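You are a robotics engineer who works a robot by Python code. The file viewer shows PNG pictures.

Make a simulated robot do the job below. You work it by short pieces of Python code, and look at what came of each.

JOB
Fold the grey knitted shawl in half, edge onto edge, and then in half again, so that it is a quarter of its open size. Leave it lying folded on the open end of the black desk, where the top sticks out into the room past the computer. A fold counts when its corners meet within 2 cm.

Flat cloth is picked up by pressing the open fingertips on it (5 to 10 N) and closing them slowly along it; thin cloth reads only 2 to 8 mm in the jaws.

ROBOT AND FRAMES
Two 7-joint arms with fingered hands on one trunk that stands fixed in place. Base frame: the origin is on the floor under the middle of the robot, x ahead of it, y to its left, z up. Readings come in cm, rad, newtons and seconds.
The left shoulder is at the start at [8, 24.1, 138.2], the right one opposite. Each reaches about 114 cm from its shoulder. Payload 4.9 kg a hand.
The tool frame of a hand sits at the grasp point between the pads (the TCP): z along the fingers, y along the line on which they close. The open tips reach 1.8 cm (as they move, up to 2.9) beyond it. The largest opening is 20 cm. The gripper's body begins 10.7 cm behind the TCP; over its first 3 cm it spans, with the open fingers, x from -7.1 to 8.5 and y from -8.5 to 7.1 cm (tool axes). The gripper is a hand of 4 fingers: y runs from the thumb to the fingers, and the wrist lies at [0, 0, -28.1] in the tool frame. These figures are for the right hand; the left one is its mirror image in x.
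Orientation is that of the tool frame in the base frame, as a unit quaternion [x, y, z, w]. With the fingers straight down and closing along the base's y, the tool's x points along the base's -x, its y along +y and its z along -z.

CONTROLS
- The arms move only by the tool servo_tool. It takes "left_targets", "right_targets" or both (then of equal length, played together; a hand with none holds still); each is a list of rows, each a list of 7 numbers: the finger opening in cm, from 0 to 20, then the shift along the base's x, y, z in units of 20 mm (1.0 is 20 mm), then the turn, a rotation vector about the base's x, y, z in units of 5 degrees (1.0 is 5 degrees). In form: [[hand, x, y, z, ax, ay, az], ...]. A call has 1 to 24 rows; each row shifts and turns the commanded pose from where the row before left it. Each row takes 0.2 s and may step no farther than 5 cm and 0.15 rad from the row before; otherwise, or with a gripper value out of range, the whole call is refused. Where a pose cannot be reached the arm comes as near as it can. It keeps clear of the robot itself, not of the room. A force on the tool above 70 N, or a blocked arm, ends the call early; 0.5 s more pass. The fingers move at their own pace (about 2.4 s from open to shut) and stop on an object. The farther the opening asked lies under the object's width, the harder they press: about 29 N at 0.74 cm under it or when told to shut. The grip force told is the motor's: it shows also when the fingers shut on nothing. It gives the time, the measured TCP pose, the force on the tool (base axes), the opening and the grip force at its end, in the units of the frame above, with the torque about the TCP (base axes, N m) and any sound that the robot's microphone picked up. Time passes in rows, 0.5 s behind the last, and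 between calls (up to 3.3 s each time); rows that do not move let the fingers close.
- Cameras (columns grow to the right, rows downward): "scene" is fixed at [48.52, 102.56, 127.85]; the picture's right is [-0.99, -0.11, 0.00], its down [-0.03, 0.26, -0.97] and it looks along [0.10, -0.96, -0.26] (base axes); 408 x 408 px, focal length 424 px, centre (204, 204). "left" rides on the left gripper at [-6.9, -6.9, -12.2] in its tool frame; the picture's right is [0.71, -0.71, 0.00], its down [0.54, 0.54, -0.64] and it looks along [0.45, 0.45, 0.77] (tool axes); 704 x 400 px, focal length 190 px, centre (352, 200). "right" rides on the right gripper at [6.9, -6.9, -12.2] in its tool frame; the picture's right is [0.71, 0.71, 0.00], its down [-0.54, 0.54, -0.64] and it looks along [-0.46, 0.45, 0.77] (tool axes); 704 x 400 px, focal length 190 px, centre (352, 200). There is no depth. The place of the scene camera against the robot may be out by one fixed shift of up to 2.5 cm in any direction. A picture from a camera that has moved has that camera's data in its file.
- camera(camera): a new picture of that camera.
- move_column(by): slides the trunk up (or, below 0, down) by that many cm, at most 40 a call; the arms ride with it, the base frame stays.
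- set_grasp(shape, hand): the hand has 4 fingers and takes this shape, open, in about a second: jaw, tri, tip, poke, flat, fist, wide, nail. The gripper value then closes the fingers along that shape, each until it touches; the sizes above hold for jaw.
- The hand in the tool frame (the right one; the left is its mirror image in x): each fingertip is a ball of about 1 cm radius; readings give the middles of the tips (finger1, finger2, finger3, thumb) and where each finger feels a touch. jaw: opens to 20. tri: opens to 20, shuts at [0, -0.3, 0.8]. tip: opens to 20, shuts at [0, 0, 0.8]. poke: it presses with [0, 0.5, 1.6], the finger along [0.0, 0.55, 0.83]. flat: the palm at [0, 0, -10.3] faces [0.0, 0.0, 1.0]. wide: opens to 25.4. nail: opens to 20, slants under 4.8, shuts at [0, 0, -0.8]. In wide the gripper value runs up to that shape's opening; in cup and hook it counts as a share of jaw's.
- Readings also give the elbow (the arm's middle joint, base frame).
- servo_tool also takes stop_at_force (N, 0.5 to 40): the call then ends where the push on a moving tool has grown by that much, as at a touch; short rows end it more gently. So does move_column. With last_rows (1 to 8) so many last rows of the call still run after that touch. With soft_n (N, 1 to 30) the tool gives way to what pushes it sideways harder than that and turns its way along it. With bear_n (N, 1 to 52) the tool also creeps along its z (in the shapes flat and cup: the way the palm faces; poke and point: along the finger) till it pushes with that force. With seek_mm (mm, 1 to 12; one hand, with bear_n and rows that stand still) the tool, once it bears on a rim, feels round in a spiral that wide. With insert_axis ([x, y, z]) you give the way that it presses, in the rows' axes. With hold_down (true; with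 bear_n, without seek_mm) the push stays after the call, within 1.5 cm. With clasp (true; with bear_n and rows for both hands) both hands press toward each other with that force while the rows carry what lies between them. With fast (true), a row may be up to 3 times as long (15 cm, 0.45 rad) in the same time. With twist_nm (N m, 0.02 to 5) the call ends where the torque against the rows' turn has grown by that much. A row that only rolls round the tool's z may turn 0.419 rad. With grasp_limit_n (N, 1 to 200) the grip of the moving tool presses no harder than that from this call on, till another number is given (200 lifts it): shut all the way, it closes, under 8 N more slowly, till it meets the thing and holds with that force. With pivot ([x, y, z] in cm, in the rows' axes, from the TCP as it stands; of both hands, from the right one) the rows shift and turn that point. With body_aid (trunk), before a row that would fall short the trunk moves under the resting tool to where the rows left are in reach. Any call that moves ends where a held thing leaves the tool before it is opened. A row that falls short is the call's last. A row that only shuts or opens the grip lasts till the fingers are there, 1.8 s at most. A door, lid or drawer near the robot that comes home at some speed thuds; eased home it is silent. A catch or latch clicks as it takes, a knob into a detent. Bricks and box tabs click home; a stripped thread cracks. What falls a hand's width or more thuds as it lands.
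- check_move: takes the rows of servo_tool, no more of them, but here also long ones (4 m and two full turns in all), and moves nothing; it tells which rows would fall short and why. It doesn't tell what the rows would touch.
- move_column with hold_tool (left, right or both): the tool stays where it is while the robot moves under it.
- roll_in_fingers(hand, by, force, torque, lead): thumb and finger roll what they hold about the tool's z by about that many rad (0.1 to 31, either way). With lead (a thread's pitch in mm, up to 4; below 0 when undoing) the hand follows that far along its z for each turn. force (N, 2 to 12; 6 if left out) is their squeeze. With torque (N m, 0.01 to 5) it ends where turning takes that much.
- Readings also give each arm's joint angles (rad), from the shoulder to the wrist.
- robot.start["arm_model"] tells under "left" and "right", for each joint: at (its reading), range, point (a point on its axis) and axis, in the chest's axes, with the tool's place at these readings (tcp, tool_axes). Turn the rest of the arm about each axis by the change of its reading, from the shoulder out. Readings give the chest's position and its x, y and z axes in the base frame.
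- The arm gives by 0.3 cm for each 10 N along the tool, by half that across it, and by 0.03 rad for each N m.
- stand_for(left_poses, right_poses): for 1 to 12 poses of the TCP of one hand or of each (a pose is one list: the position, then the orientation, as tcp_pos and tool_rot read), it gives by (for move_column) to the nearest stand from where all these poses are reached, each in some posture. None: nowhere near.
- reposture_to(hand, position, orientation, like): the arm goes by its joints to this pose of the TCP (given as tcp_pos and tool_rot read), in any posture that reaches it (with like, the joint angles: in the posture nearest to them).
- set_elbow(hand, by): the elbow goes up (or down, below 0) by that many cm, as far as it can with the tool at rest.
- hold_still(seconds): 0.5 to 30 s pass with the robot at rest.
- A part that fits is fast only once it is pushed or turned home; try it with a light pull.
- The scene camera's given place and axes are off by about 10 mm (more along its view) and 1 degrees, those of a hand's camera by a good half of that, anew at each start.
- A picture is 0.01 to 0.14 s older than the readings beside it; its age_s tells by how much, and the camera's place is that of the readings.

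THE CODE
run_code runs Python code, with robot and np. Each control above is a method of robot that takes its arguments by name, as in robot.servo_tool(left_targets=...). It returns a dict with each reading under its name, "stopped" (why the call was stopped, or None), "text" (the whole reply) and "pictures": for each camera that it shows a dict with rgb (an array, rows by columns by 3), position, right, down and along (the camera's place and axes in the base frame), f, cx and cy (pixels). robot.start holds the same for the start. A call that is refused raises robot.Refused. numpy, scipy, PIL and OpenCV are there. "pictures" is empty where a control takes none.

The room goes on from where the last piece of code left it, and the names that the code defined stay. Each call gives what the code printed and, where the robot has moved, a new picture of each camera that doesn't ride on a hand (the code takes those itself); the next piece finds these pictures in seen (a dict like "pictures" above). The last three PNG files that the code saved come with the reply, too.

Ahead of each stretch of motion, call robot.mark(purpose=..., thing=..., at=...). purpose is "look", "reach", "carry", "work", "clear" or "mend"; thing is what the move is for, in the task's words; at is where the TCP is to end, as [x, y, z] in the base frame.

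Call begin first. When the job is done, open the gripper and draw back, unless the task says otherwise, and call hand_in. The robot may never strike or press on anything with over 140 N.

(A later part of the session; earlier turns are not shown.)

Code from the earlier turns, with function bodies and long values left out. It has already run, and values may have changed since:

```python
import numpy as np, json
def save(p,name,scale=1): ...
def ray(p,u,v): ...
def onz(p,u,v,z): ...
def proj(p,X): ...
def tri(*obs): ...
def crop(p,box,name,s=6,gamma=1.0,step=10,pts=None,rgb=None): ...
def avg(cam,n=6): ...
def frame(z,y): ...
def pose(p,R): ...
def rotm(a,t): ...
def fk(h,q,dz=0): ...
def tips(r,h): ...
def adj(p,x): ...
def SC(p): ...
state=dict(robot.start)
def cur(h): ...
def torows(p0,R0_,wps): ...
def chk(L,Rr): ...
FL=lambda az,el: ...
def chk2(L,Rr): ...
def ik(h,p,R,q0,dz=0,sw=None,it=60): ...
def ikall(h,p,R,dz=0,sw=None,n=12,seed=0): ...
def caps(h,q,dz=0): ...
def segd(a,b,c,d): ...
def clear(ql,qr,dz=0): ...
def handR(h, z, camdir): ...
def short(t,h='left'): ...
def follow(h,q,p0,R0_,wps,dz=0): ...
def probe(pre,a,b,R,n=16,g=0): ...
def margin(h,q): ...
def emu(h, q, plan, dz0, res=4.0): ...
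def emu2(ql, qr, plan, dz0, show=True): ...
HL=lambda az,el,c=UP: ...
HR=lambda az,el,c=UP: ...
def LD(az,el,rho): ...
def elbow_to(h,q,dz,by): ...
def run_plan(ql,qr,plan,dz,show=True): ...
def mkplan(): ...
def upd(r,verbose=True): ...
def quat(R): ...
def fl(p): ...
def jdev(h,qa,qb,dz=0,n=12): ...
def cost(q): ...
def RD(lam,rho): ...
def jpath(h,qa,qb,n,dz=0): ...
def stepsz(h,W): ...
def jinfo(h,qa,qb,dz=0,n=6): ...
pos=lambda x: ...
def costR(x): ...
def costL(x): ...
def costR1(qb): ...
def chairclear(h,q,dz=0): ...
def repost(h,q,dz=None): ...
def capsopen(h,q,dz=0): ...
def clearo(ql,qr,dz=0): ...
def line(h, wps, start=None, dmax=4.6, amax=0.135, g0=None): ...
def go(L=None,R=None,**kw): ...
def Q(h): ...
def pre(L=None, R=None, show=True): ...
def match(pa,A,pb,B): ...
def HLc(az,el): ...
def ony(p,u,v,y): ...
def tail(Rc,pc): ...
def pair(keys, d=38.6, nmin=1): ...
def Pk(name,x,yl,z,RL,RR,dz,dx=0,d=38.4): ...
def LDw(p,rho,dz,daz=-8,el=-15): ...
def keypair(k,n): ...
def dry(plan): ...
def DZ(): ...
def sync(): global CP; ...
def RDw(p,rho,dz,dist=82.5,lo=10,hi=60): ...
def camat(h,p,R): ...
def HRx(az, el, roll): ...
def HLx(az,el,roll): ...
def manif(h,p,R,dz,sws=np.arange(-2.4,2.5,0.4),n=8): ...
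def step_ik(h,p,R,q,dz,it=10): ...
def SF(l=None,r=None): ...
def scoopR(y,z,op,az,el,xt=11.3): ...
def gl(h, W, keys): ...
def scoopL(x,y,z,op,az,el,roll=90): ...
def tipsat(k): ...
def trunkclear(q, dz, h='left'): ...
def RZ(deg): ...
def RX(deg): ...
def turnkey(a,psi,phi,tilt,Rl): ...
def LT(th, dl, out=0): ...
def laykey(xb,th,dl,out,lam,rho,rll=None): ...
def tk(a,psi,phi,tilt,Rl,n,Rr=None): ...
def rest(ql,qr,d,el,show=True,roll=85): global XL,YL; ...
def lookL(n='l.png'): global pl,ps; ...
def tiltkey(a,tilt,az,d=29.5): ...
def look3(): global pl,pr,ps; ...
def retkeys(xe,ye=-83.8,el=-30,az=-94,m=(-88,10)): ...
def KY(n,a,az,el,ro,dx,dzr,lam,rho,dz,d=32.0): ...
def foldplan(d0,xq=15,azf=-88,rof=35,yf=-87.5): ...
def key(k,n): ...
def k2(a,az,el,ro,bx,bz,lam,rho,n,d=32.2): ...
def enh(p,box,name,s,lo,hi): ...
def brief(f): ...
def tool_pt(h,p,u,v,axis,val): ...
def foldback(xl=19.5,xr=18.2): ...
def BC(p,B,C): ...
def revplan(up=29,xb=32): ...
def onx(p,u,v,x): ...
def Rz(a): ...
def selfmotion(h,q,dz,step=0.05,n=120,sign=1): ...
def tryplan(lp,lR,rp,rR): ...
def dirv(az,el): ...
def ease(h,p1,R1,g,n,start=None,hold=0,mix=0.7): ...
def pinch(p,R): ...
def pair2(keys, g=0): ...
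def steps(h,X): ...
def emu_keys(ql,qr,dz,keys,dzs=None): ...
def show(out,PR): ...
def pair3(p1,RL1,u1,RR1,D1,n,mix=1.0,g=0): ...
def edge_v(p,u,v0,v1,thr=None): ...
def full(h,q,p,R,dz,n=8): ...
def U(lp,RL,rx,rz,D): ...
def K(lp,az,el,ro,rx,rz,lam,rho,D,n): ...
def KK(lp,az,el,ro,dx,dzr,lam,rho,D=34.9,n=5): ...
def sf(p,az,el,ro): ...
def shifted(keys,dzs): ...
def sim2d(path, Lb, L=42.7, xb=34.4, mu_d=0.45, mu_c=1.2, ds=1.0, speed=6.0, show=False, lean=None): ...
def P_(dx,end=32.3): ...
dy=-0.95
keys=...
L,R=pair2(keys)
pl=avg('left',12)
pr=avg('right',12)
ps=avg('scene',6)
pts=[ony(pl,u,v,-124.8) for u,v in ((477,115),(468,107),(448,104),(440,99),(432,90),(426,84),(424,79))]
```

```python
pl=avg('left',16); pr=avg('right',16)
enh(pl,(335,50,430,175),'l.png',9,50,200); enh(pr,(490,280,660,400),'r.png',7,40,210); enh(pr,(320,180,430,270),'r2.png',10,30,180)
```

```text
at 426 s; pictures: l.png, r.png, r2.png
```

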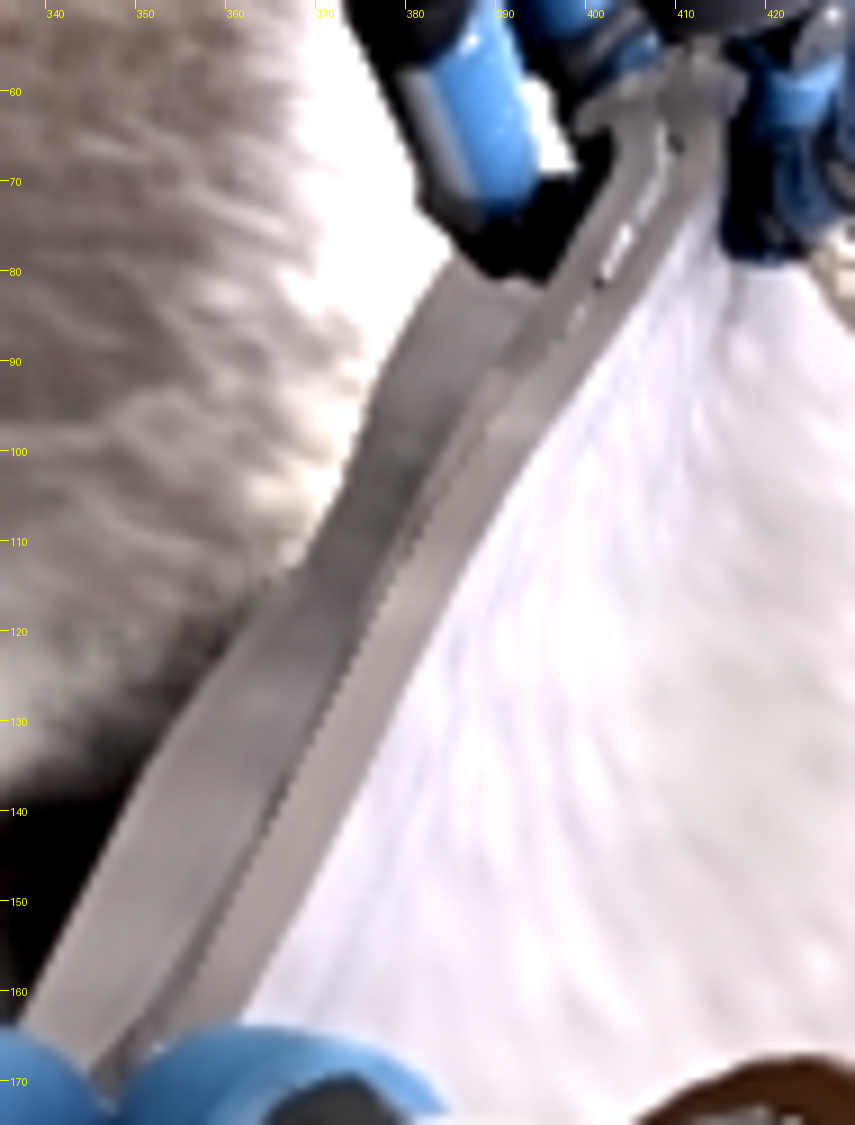

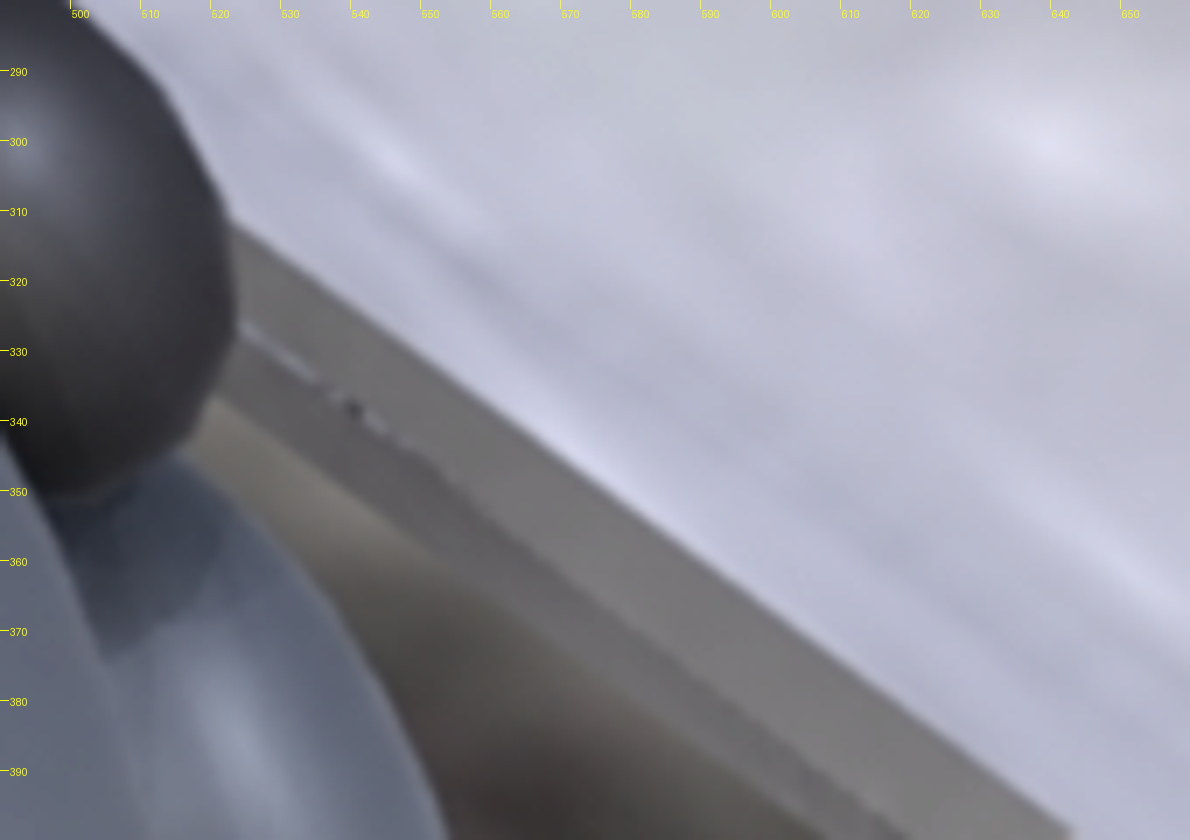

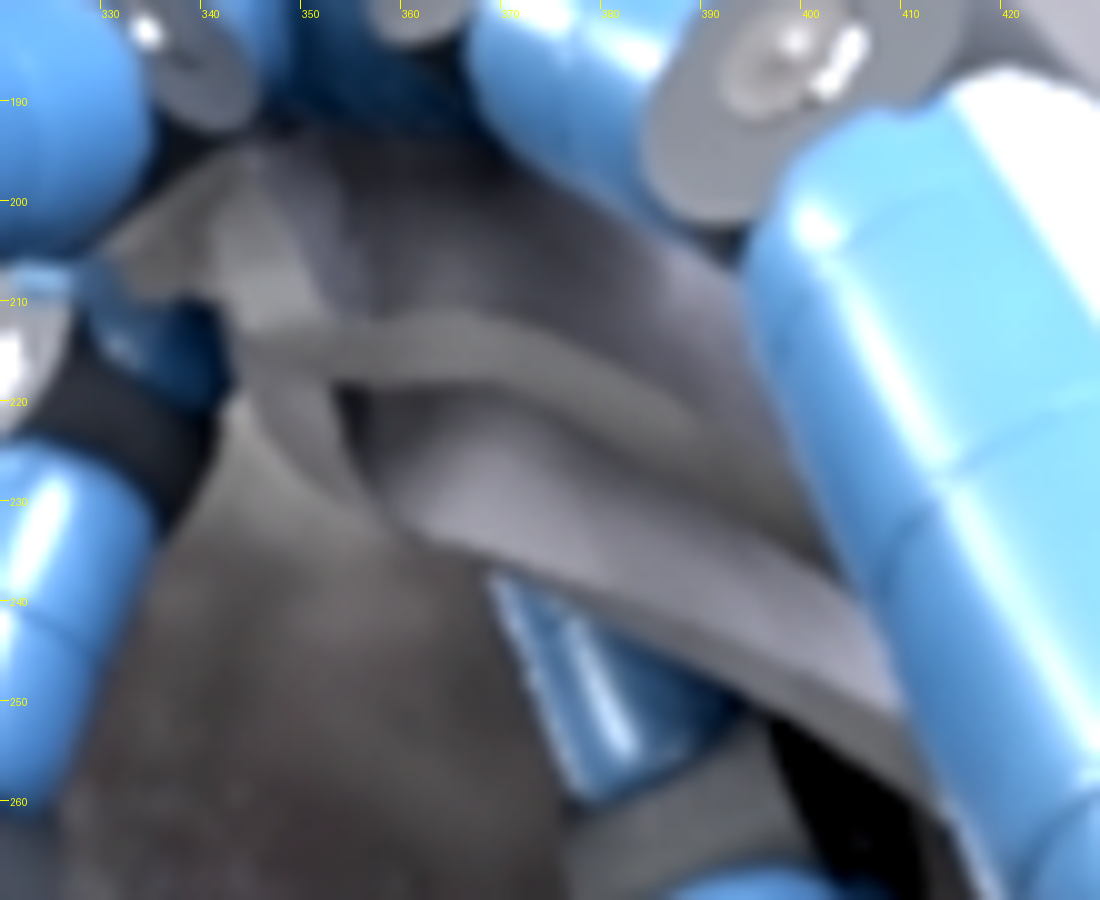

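```python
pl=avg('left',6); pr=avg('right',6); ps=SC(avg('scene',6))
save(pl,'L.png',2); save(pr,'R.png',2); save(ps,'S.png',2)
print(cur('left'),cur('right'))
print(pl['position'],pr['position'])
print(tips(state,'left'),tips(state,'right'))
```

```text
(array([ 31.46, -86.19,  82.48]), array([[-0.9 ,  0.4 ,  0.18],
       [-0.05,  0.33, -0.94],
       [-0.44, -0.86, -0.27]])) (array([  28.54, -121.52,   82.25]), array([[-0.84,  0.4 , -0.38],
       [ 0.55,  0.54, -0.64],
       [-0.05, -0.74, -0.67]]))
[ 32.66 -76.67  94.84] [  24.42 -113.73   95.18]
[[ 32.94 -86.93  82.34]
 [ 32.6  -86.8   81.18]
 [ 30.47 -87.29  81.89]
 [ 31.2  -87.36  83.02]] [[  27.19 -121.71   82.13]
 [  28.69 -121.38   80.59]
 [  29.48 -122.8    81.47]
 [  27.79 -122.69   82.47]]
at 426 s; pictures: L.png, R.png, S.png
```

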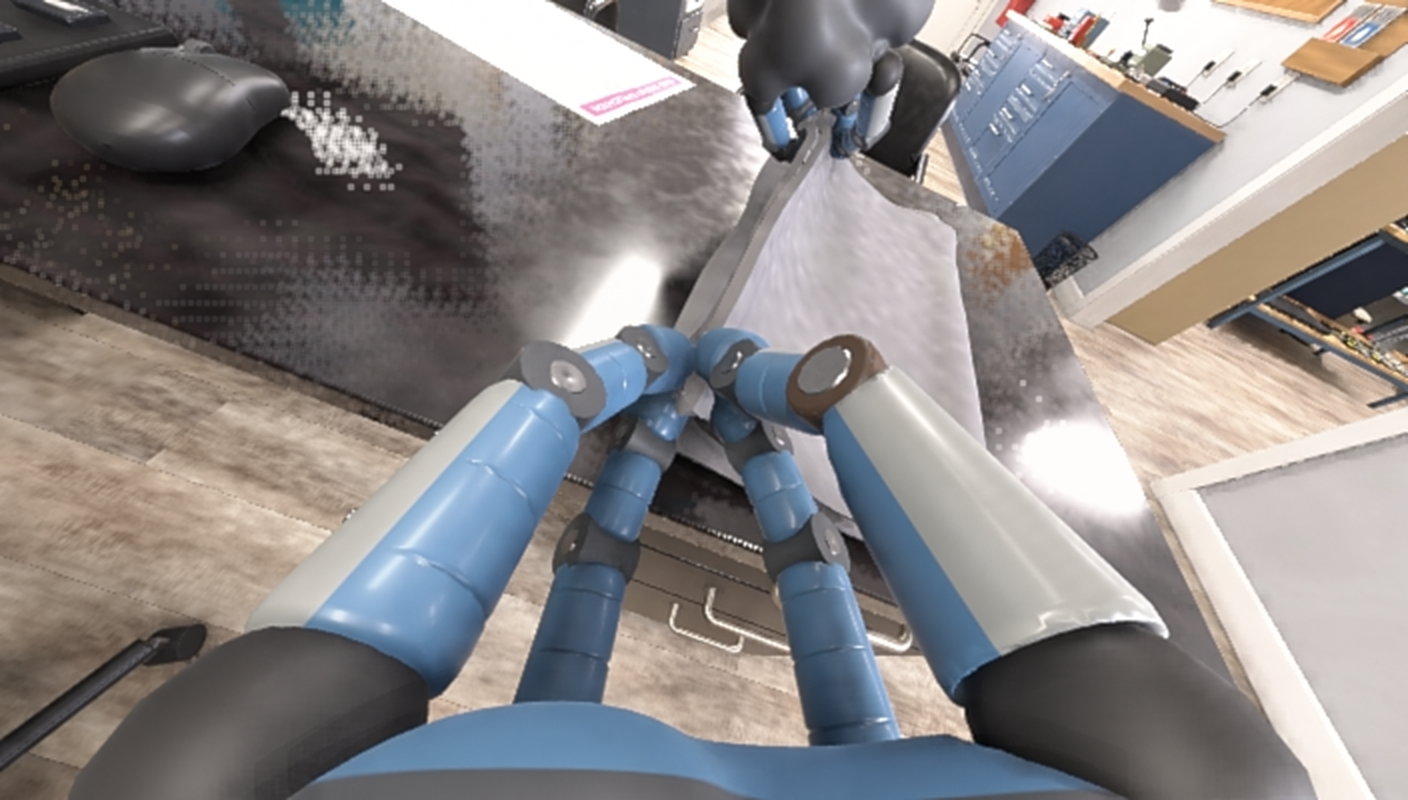

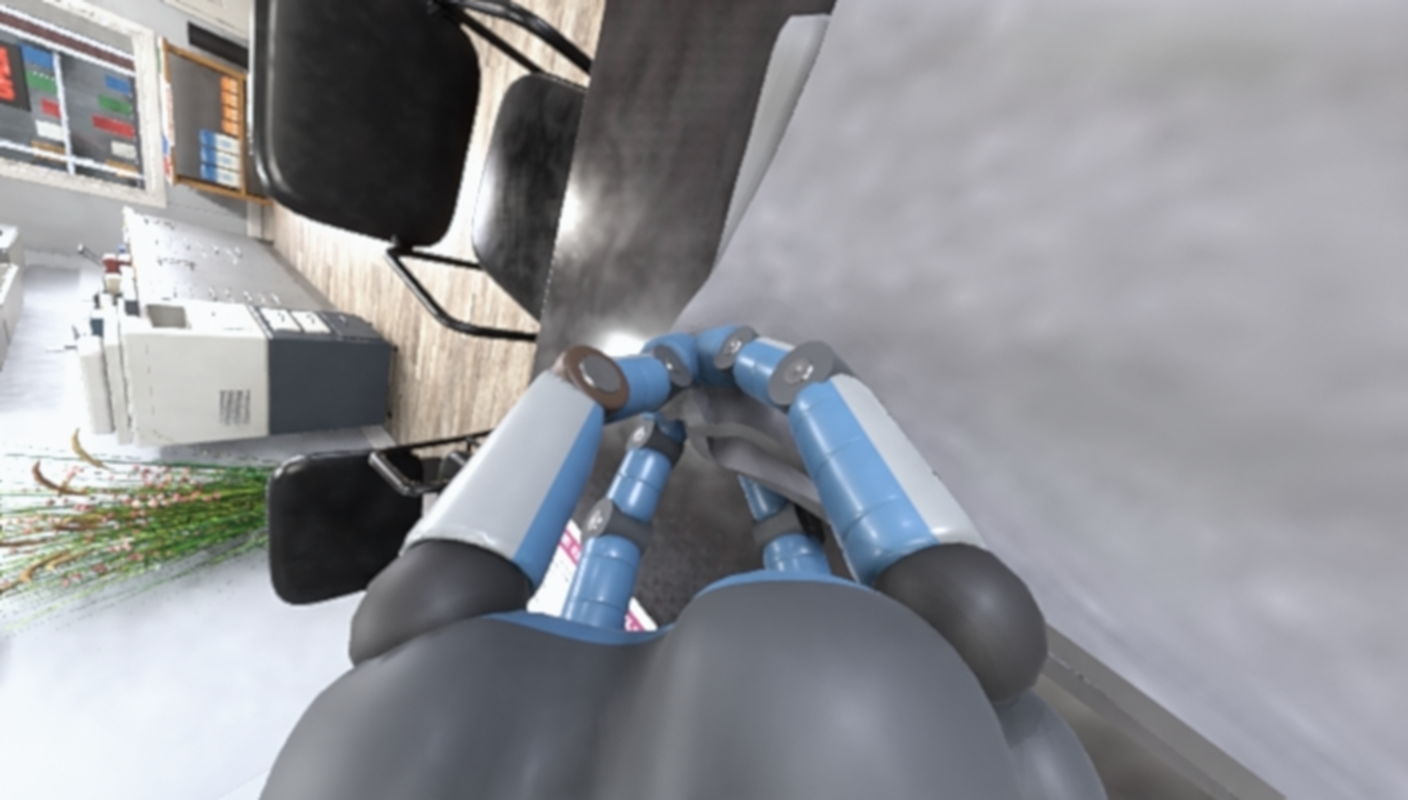

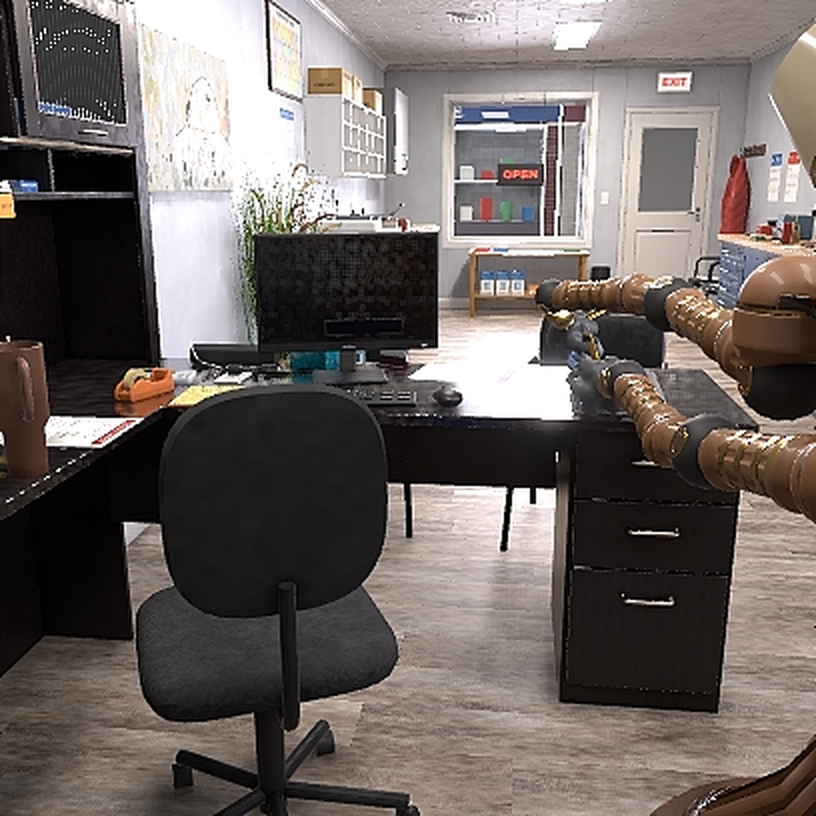

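```python
p,R=cur('right')
tgt=p+np.array([0.9,0.1,-0.1])
Rr=ease('right',tgt,R,0,3)
pre(None,Rr)
robot.mark(purpose='work',thing='grey knitted shawl',at=[float(v) for v in tgt])
pl0,pr0=pl,pr
r=go(None,Rr+[Rr[-1]]*2)
print(r['stopped'],state['right_tcp_pos'],state['right_ft_force'],state.get('right_mean force'),state['left_ft_force'])
pl=avg('left',6); pr=avg('right',6)
enh(pl0,(320,30,520,230),'L0.png',5,40,230); enh(pl,(320,30,520,230),'L1.png',5,40,230); save(pr,'R.png',2)
```

```text
left 3 [-1.28  1.26 -0.33  0.47  0.19 -0.41  2.8 ] e0.00 (0.2, 7) [ 19. -19.  89.]
right 3 [ 1.41  1.72 -2.04  0.53  1.24 -1.2  -1.71] e0.01 (0.44, 1) [ 19. -68. 103.]
clear (np.float64(2.5), 'up', 'sh') | every row is in reach
t 427.0 stopped None dz -38.9
  left [31.49, -86.19, 82.48] q [-1.28  1.26 -0.33  0.47  0.19 -0.41  2.8 ] el [19.0, -18.19, 89.04] w 0.0 gf 15.1 F [-1.1, -3.8, -0.3]
  right [29.44, -121.5, 82.13] q [ 1.42  1.72 -2.04  0.54  1.23 -1.2  -1.7 ] el [18.22, -67.4, 104.23] w 0.04 gf 15.0 F [0.5, 4.1, -0.2]
   ["right joints allow a turn about the tool's z of: [4.712, -1.222]", 'stops so far: 1']
None [29.44, -121.5, 82.13] [0.5, 4.1, -0.2] [0.61, 3.85, -0.22] [-1.1, -3.8, -0.3]
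at 427 s; pictures: scene, L0.png, L1.png, R.png
```

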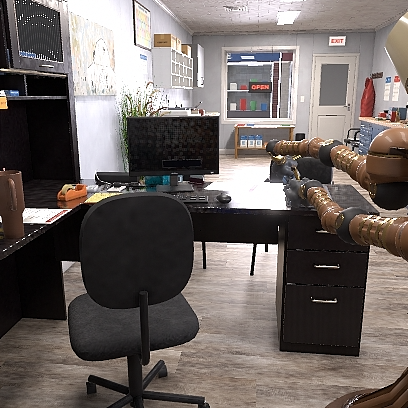

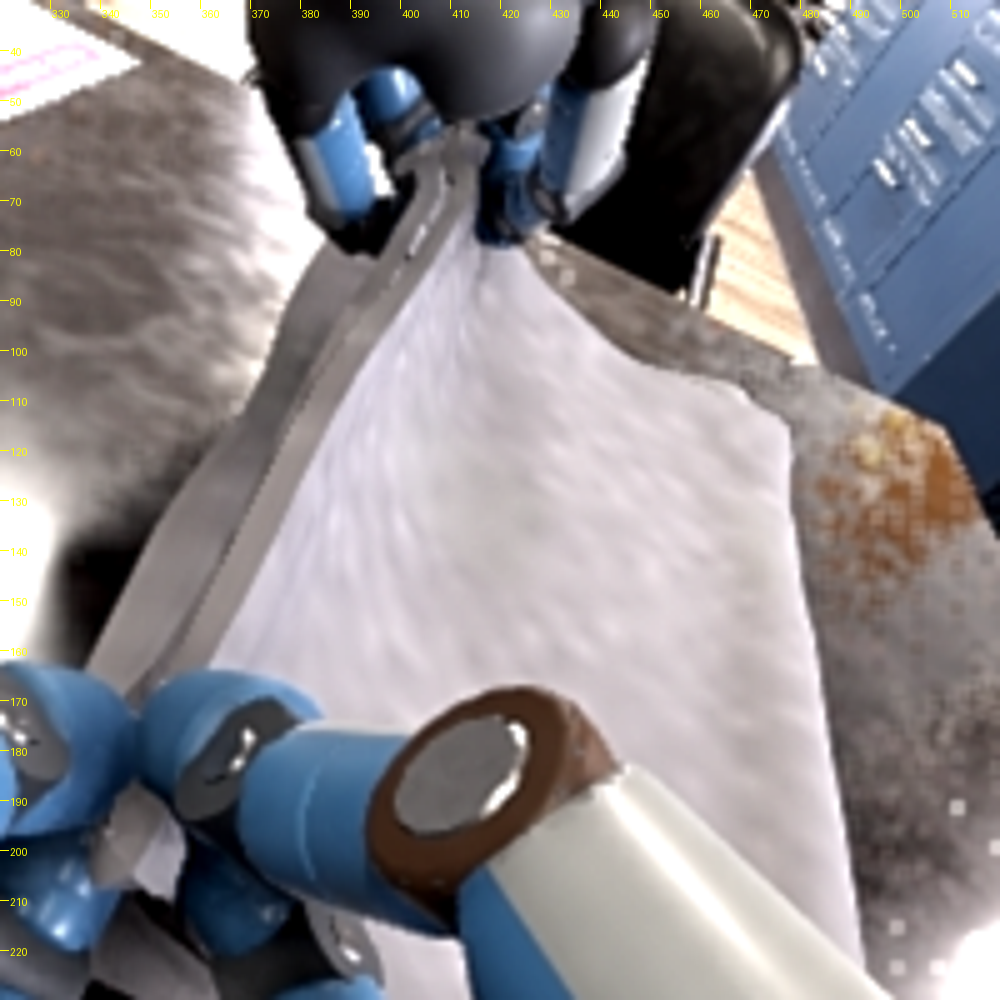

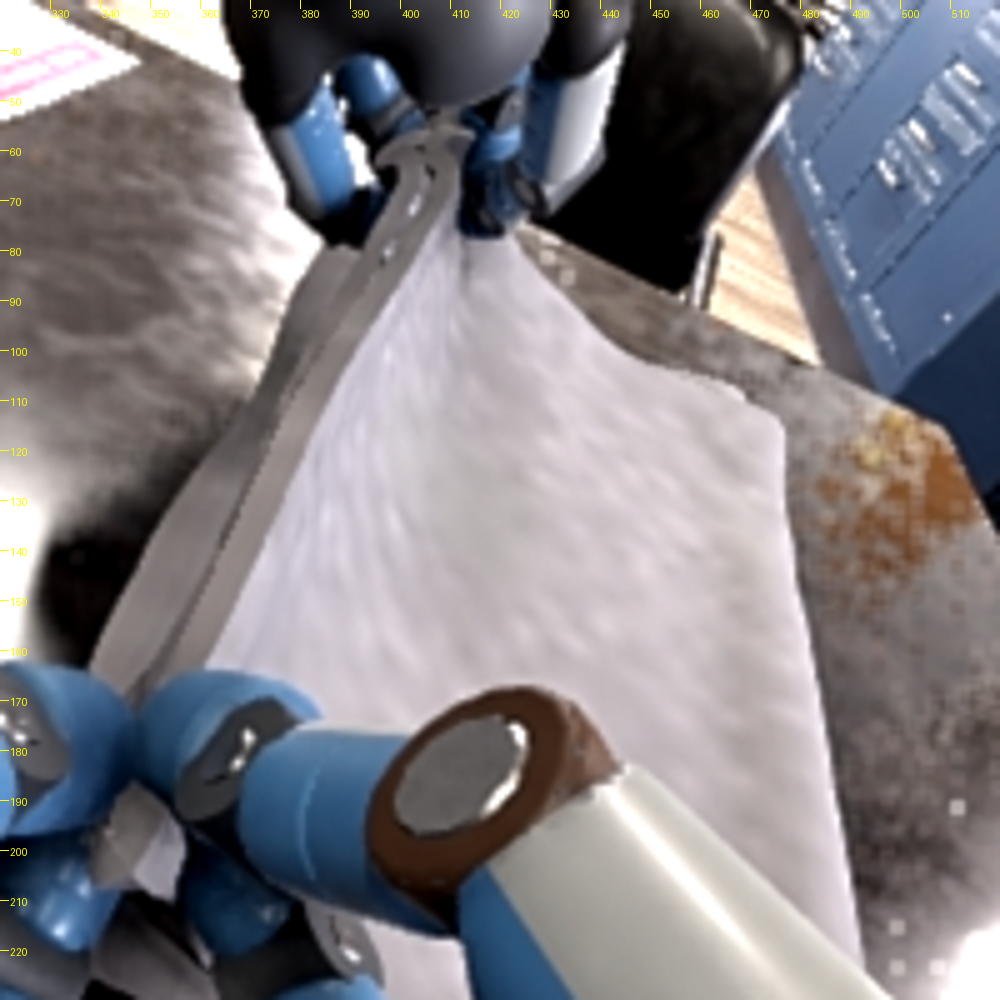

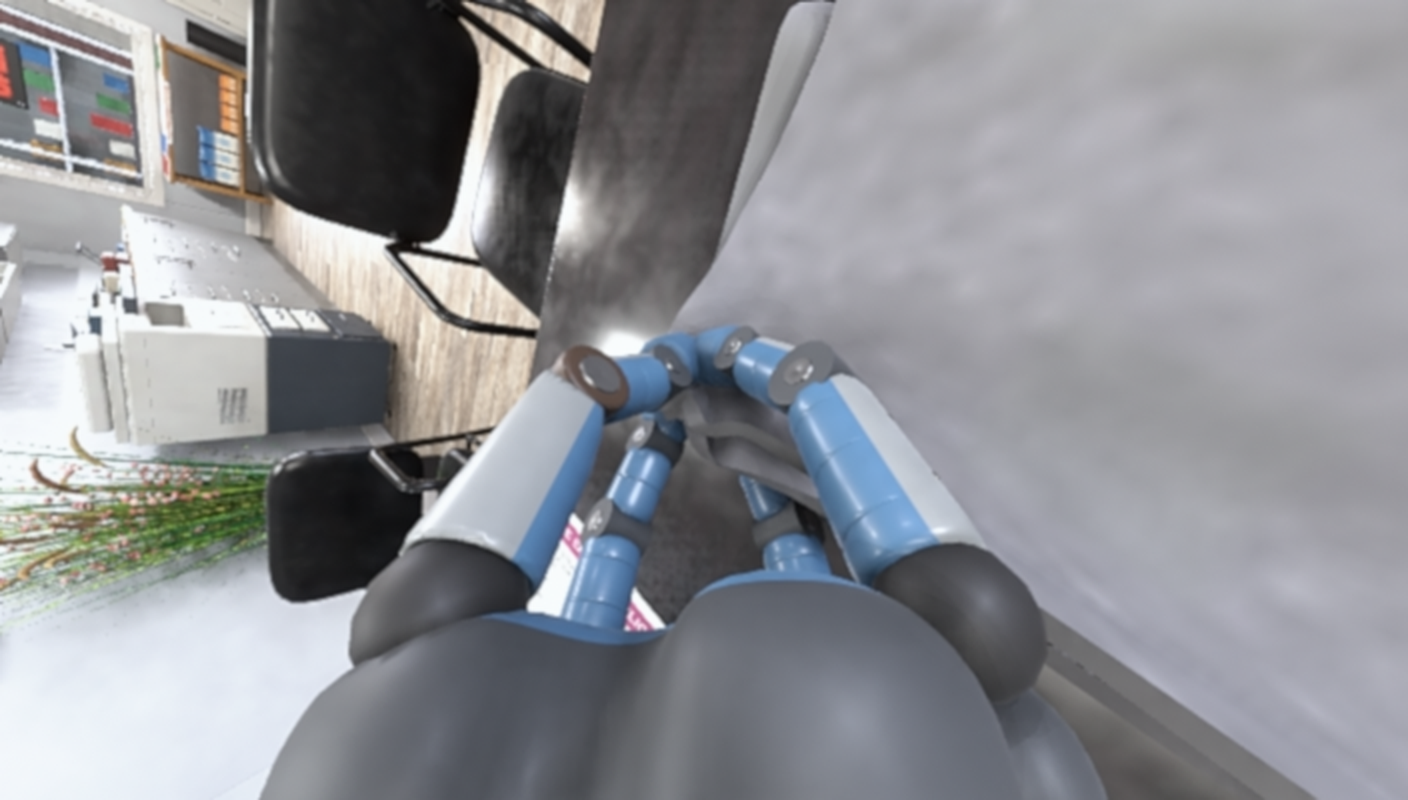

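```python
p,R=cur('left')
L=[(p,R,2.5),(p+np.array([0.2,0.6,0.0]),R,4.5),(p+np.array([0.4,1.8,0.1]),R,5),(p+np.array([0.5,3.4,0.4]),R,5),(p+np.array([0.5,5.0,0.9]),R,6),(p+np.array([0.5,6.2,1.5]),R,7)]
pre(L,None); print(steps('left',L))
```

```text
left 6 [-1.18  1.03 -0.33  0.99  0.16 -0.69  2.82] e0.01 (0.18, 7) [ 22. -14.  79.]
right 6 [ 1.42  1.72 -2.04  0.54  1.23 -1.2  -1.7 ] e0.00 (0.44, 2) [ 18. -68. 104.]
clear (np.float64(2.4), 'up', 'sh') | every row is in reach
(1.68, 0.0)
at 427 s; pictures: scene
```

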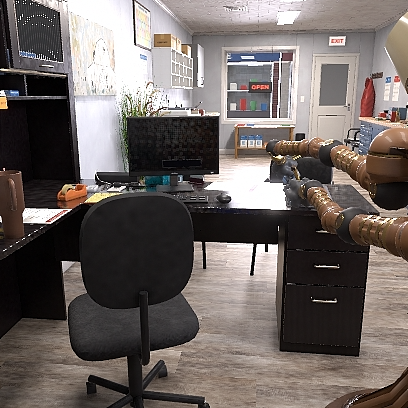

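```python
robot.mark(purpose='clear',thing='grey knitted shawl',at=[float(v) for v in L[-1][0]])
r=go(L,None)
pl=avg('left',6); pr=avg('right',6)
save(pl,'L.png',2); enh(pl,(280,20,520,260),'L1.png',4,40,230); save(pr,'R.png',2)
```

```text
t 430.1 stopped None dz -38.7
  left [32.23, -80.01, 84.26] q [-1.26  1.01 -0.15  0.99  0.1  -0.7   2.7 ] el [19.55, -14.37, 79.37] w 6.96 gf 0.1 F [-0.7, -0.6, -0.4]
  right [29.38, -121.61, 82.04] q [ 1.42  1.72 -2.04  0.54  1.23 -1.19 -1.7 ] el [18.53, -67.44, 104.14] w 0.04 gf 14.8 F [-0.2, 1.0, -0.3]
   ["left joints allow a turn about the tool's z of: [0.873, -1.047]", 'stops so far: 1']
at 430 s; pictures: scene, L.png, L1.png, R.png
```

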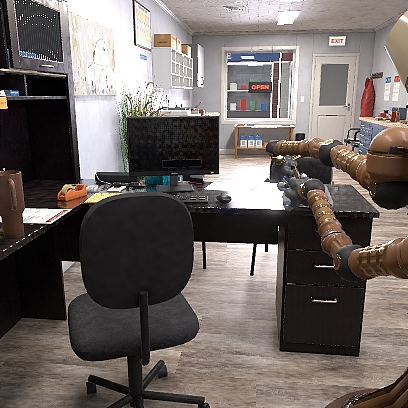

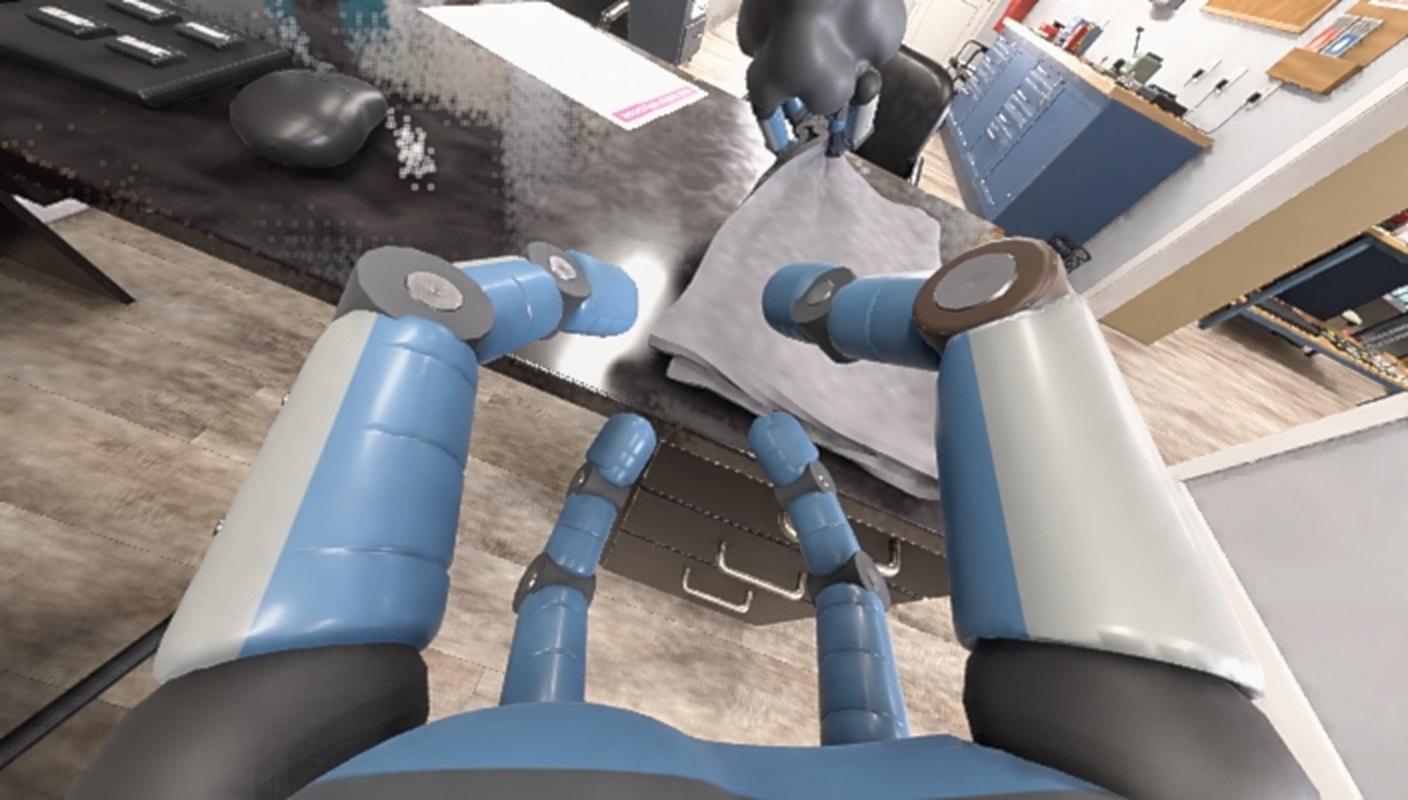

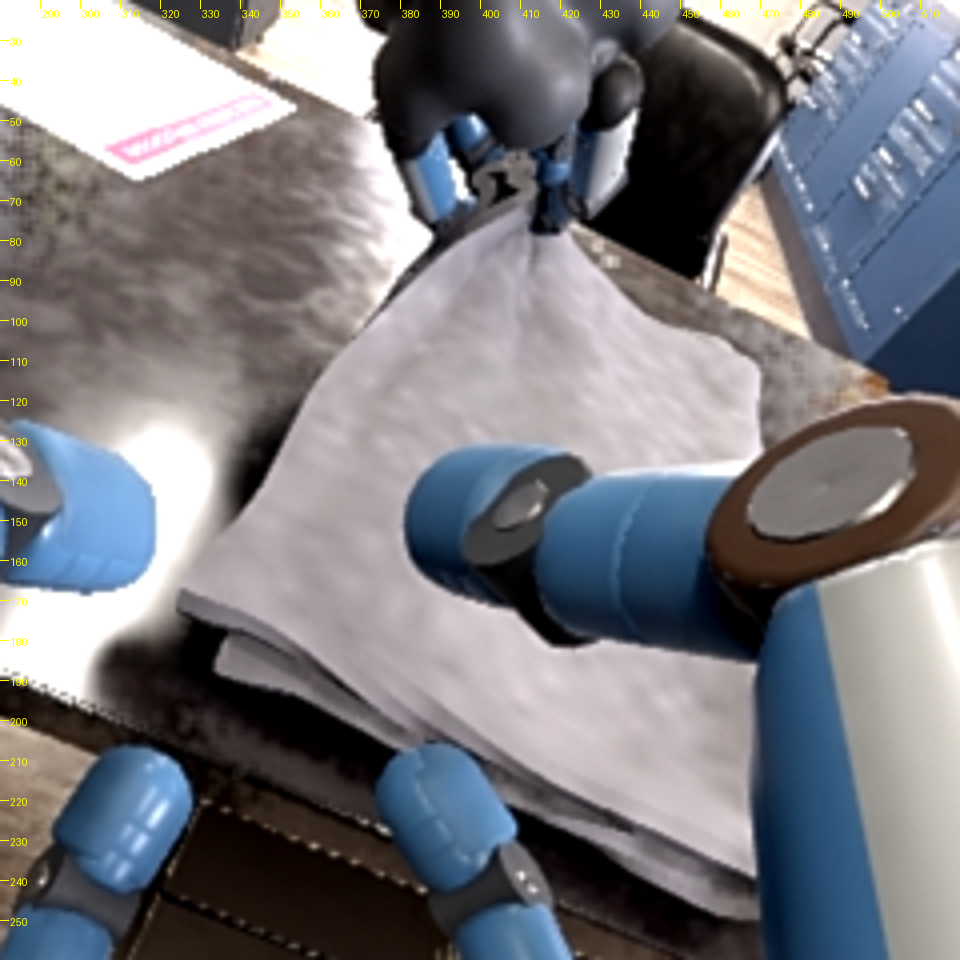

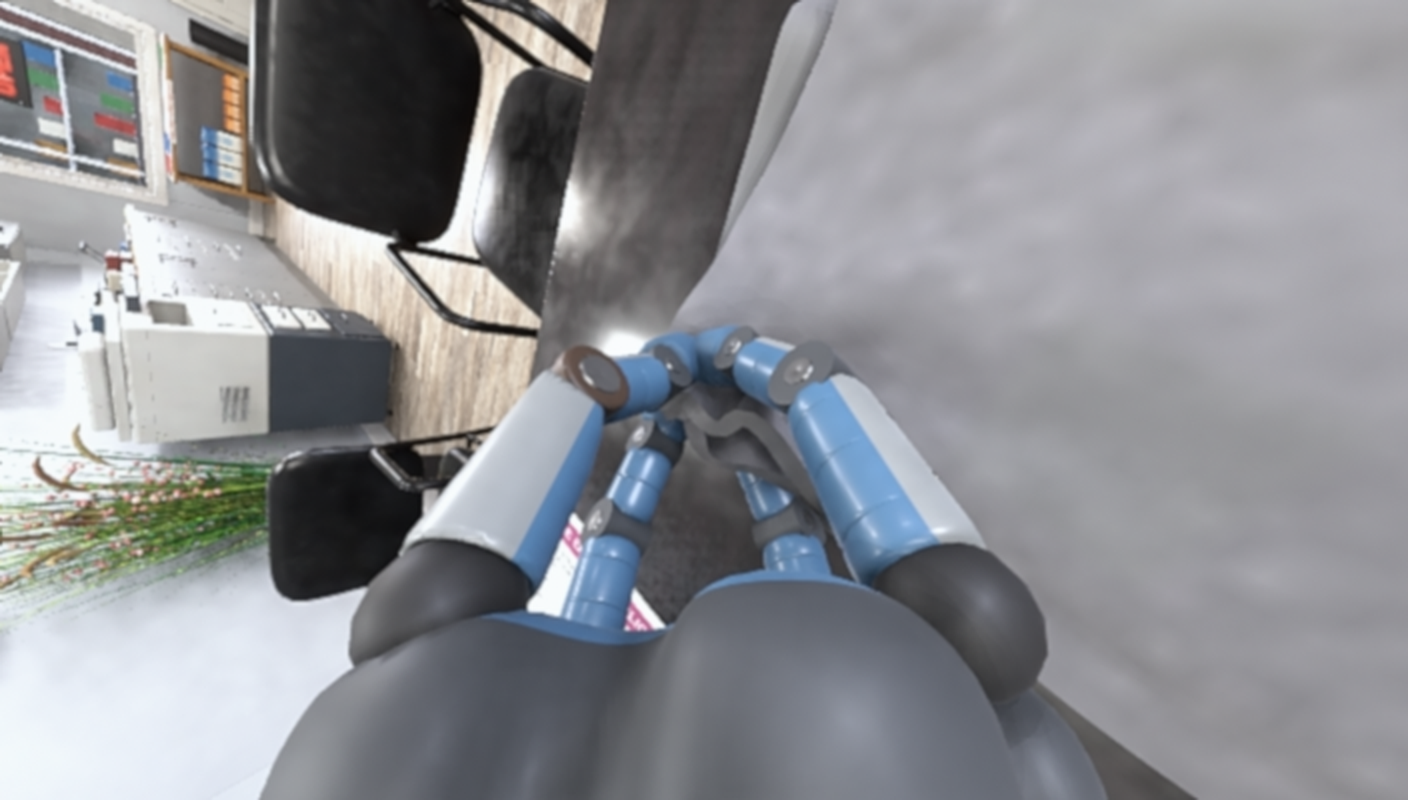

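```python
enh(pl,(305,140,405,220),'L1.png',10,20,230)
for nm,(u,v),zs in (('P top',(325,168),(77.6,78.0,78.5)),('P low',(324.5,172),(77,77.4,77.9)),('Q',(333.5,186),(75.8,76.2,76.6)),('Qtop',(337,178.5),(76.4,76.8))):
    print(nm,[onz(pl,u,v,z).round(2) for z in zs])
print(pl['position'])
```

```text
P top [array([ 36.29, -87.75,  77.6 ]), array([ 36.23, -87.38,  78.  ]), array([ 36.16, -86.93,  78.5 ])]
P low [array([ 36.19, -87.6 ,  77.  ]), array([ 36.13, -87.24,  77.4 ]), array([ 36.06, -86.8 ,  77.9 ])]
Q [array([ 34.36, -86.95,  75.8 ]), array([ 34.34, -86.63,  76.2 ]), array([ 34.32, -86.31,  76.6 ])]
Qtop [array([ 34.32, -87.95,  76.4 ]), array([ 34.31, -87.6 ,  76.8 ])]
[ 33.46 -70.39  96.54]
at 430 s; pictures: L1.png
```

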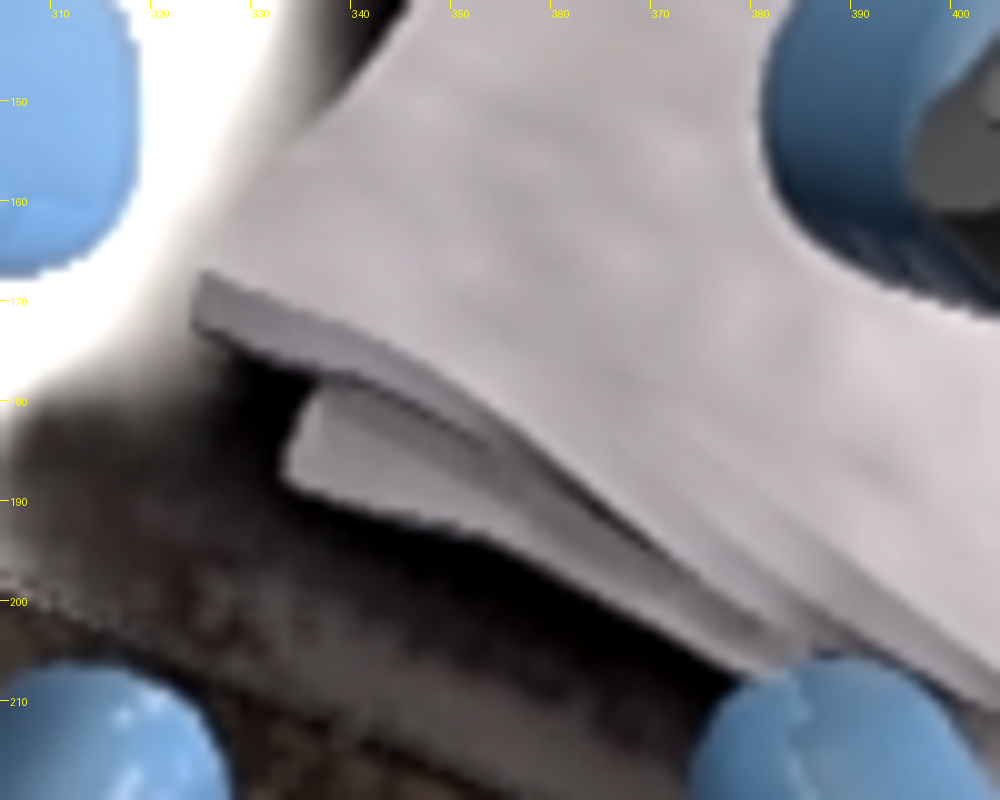

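```python
enh(pl,(335,45,435,155),'L1.png',9,20,230)
enh(pl,(400,60,500,260),'L2.png',5,20,230)
enh(pr,(300,150,460,290),'R1.png',7,20,200)
for (u,v) in [(333,155),(345,143),(352,128),(360,113),(372,100),(383,87),(392,79)]:
    print((u,v),[onz(pl,u,v,z).round(1) for z in (77.5,79,81)])
```

```text
(333, 155) [array([ 36.2, -90.8,  77.5]), array([ 36. , -89.2,  79. ]), array([ 35.7, -87. ,  81. ])]
(345, 143) [array([ 35.4, -94.3,  77.5]), array([ 35.3, -92.4,  79. ]), array([ 35.1, -89.9,  81. ])]
(352, 128) [array([ 35.5, -98.6,  77.5]), array([ 35.4, -96.4,  79. ]), array([ 35.1, -93.4,  81. ])]
(360, 113) [array([  35.5, -103.9,   77.5]), array([  35.3, -101.3,   79. ]), array([ 35.1, -97.7,  81. ])]
(372, 100) [array([  34.5, -110.3,   77.5]), array([  34.4, -107.2,   79. ]), array([  34.3, -103. ,   81. ])]
(383, 87) [array([  33.4, -118.2,   77.5]), array([  33.4, -114.4,   79. ]), array([  33.4, -109.4,   81. ])]
(392, 79) [array([  32.2, -124.7,   77.5]), array([  32.3, -120.4,   79. ]), array([  32.4, -114.7,   81. ])]
at 430 s; pictures: L1.png, L2.png, R1.png
```

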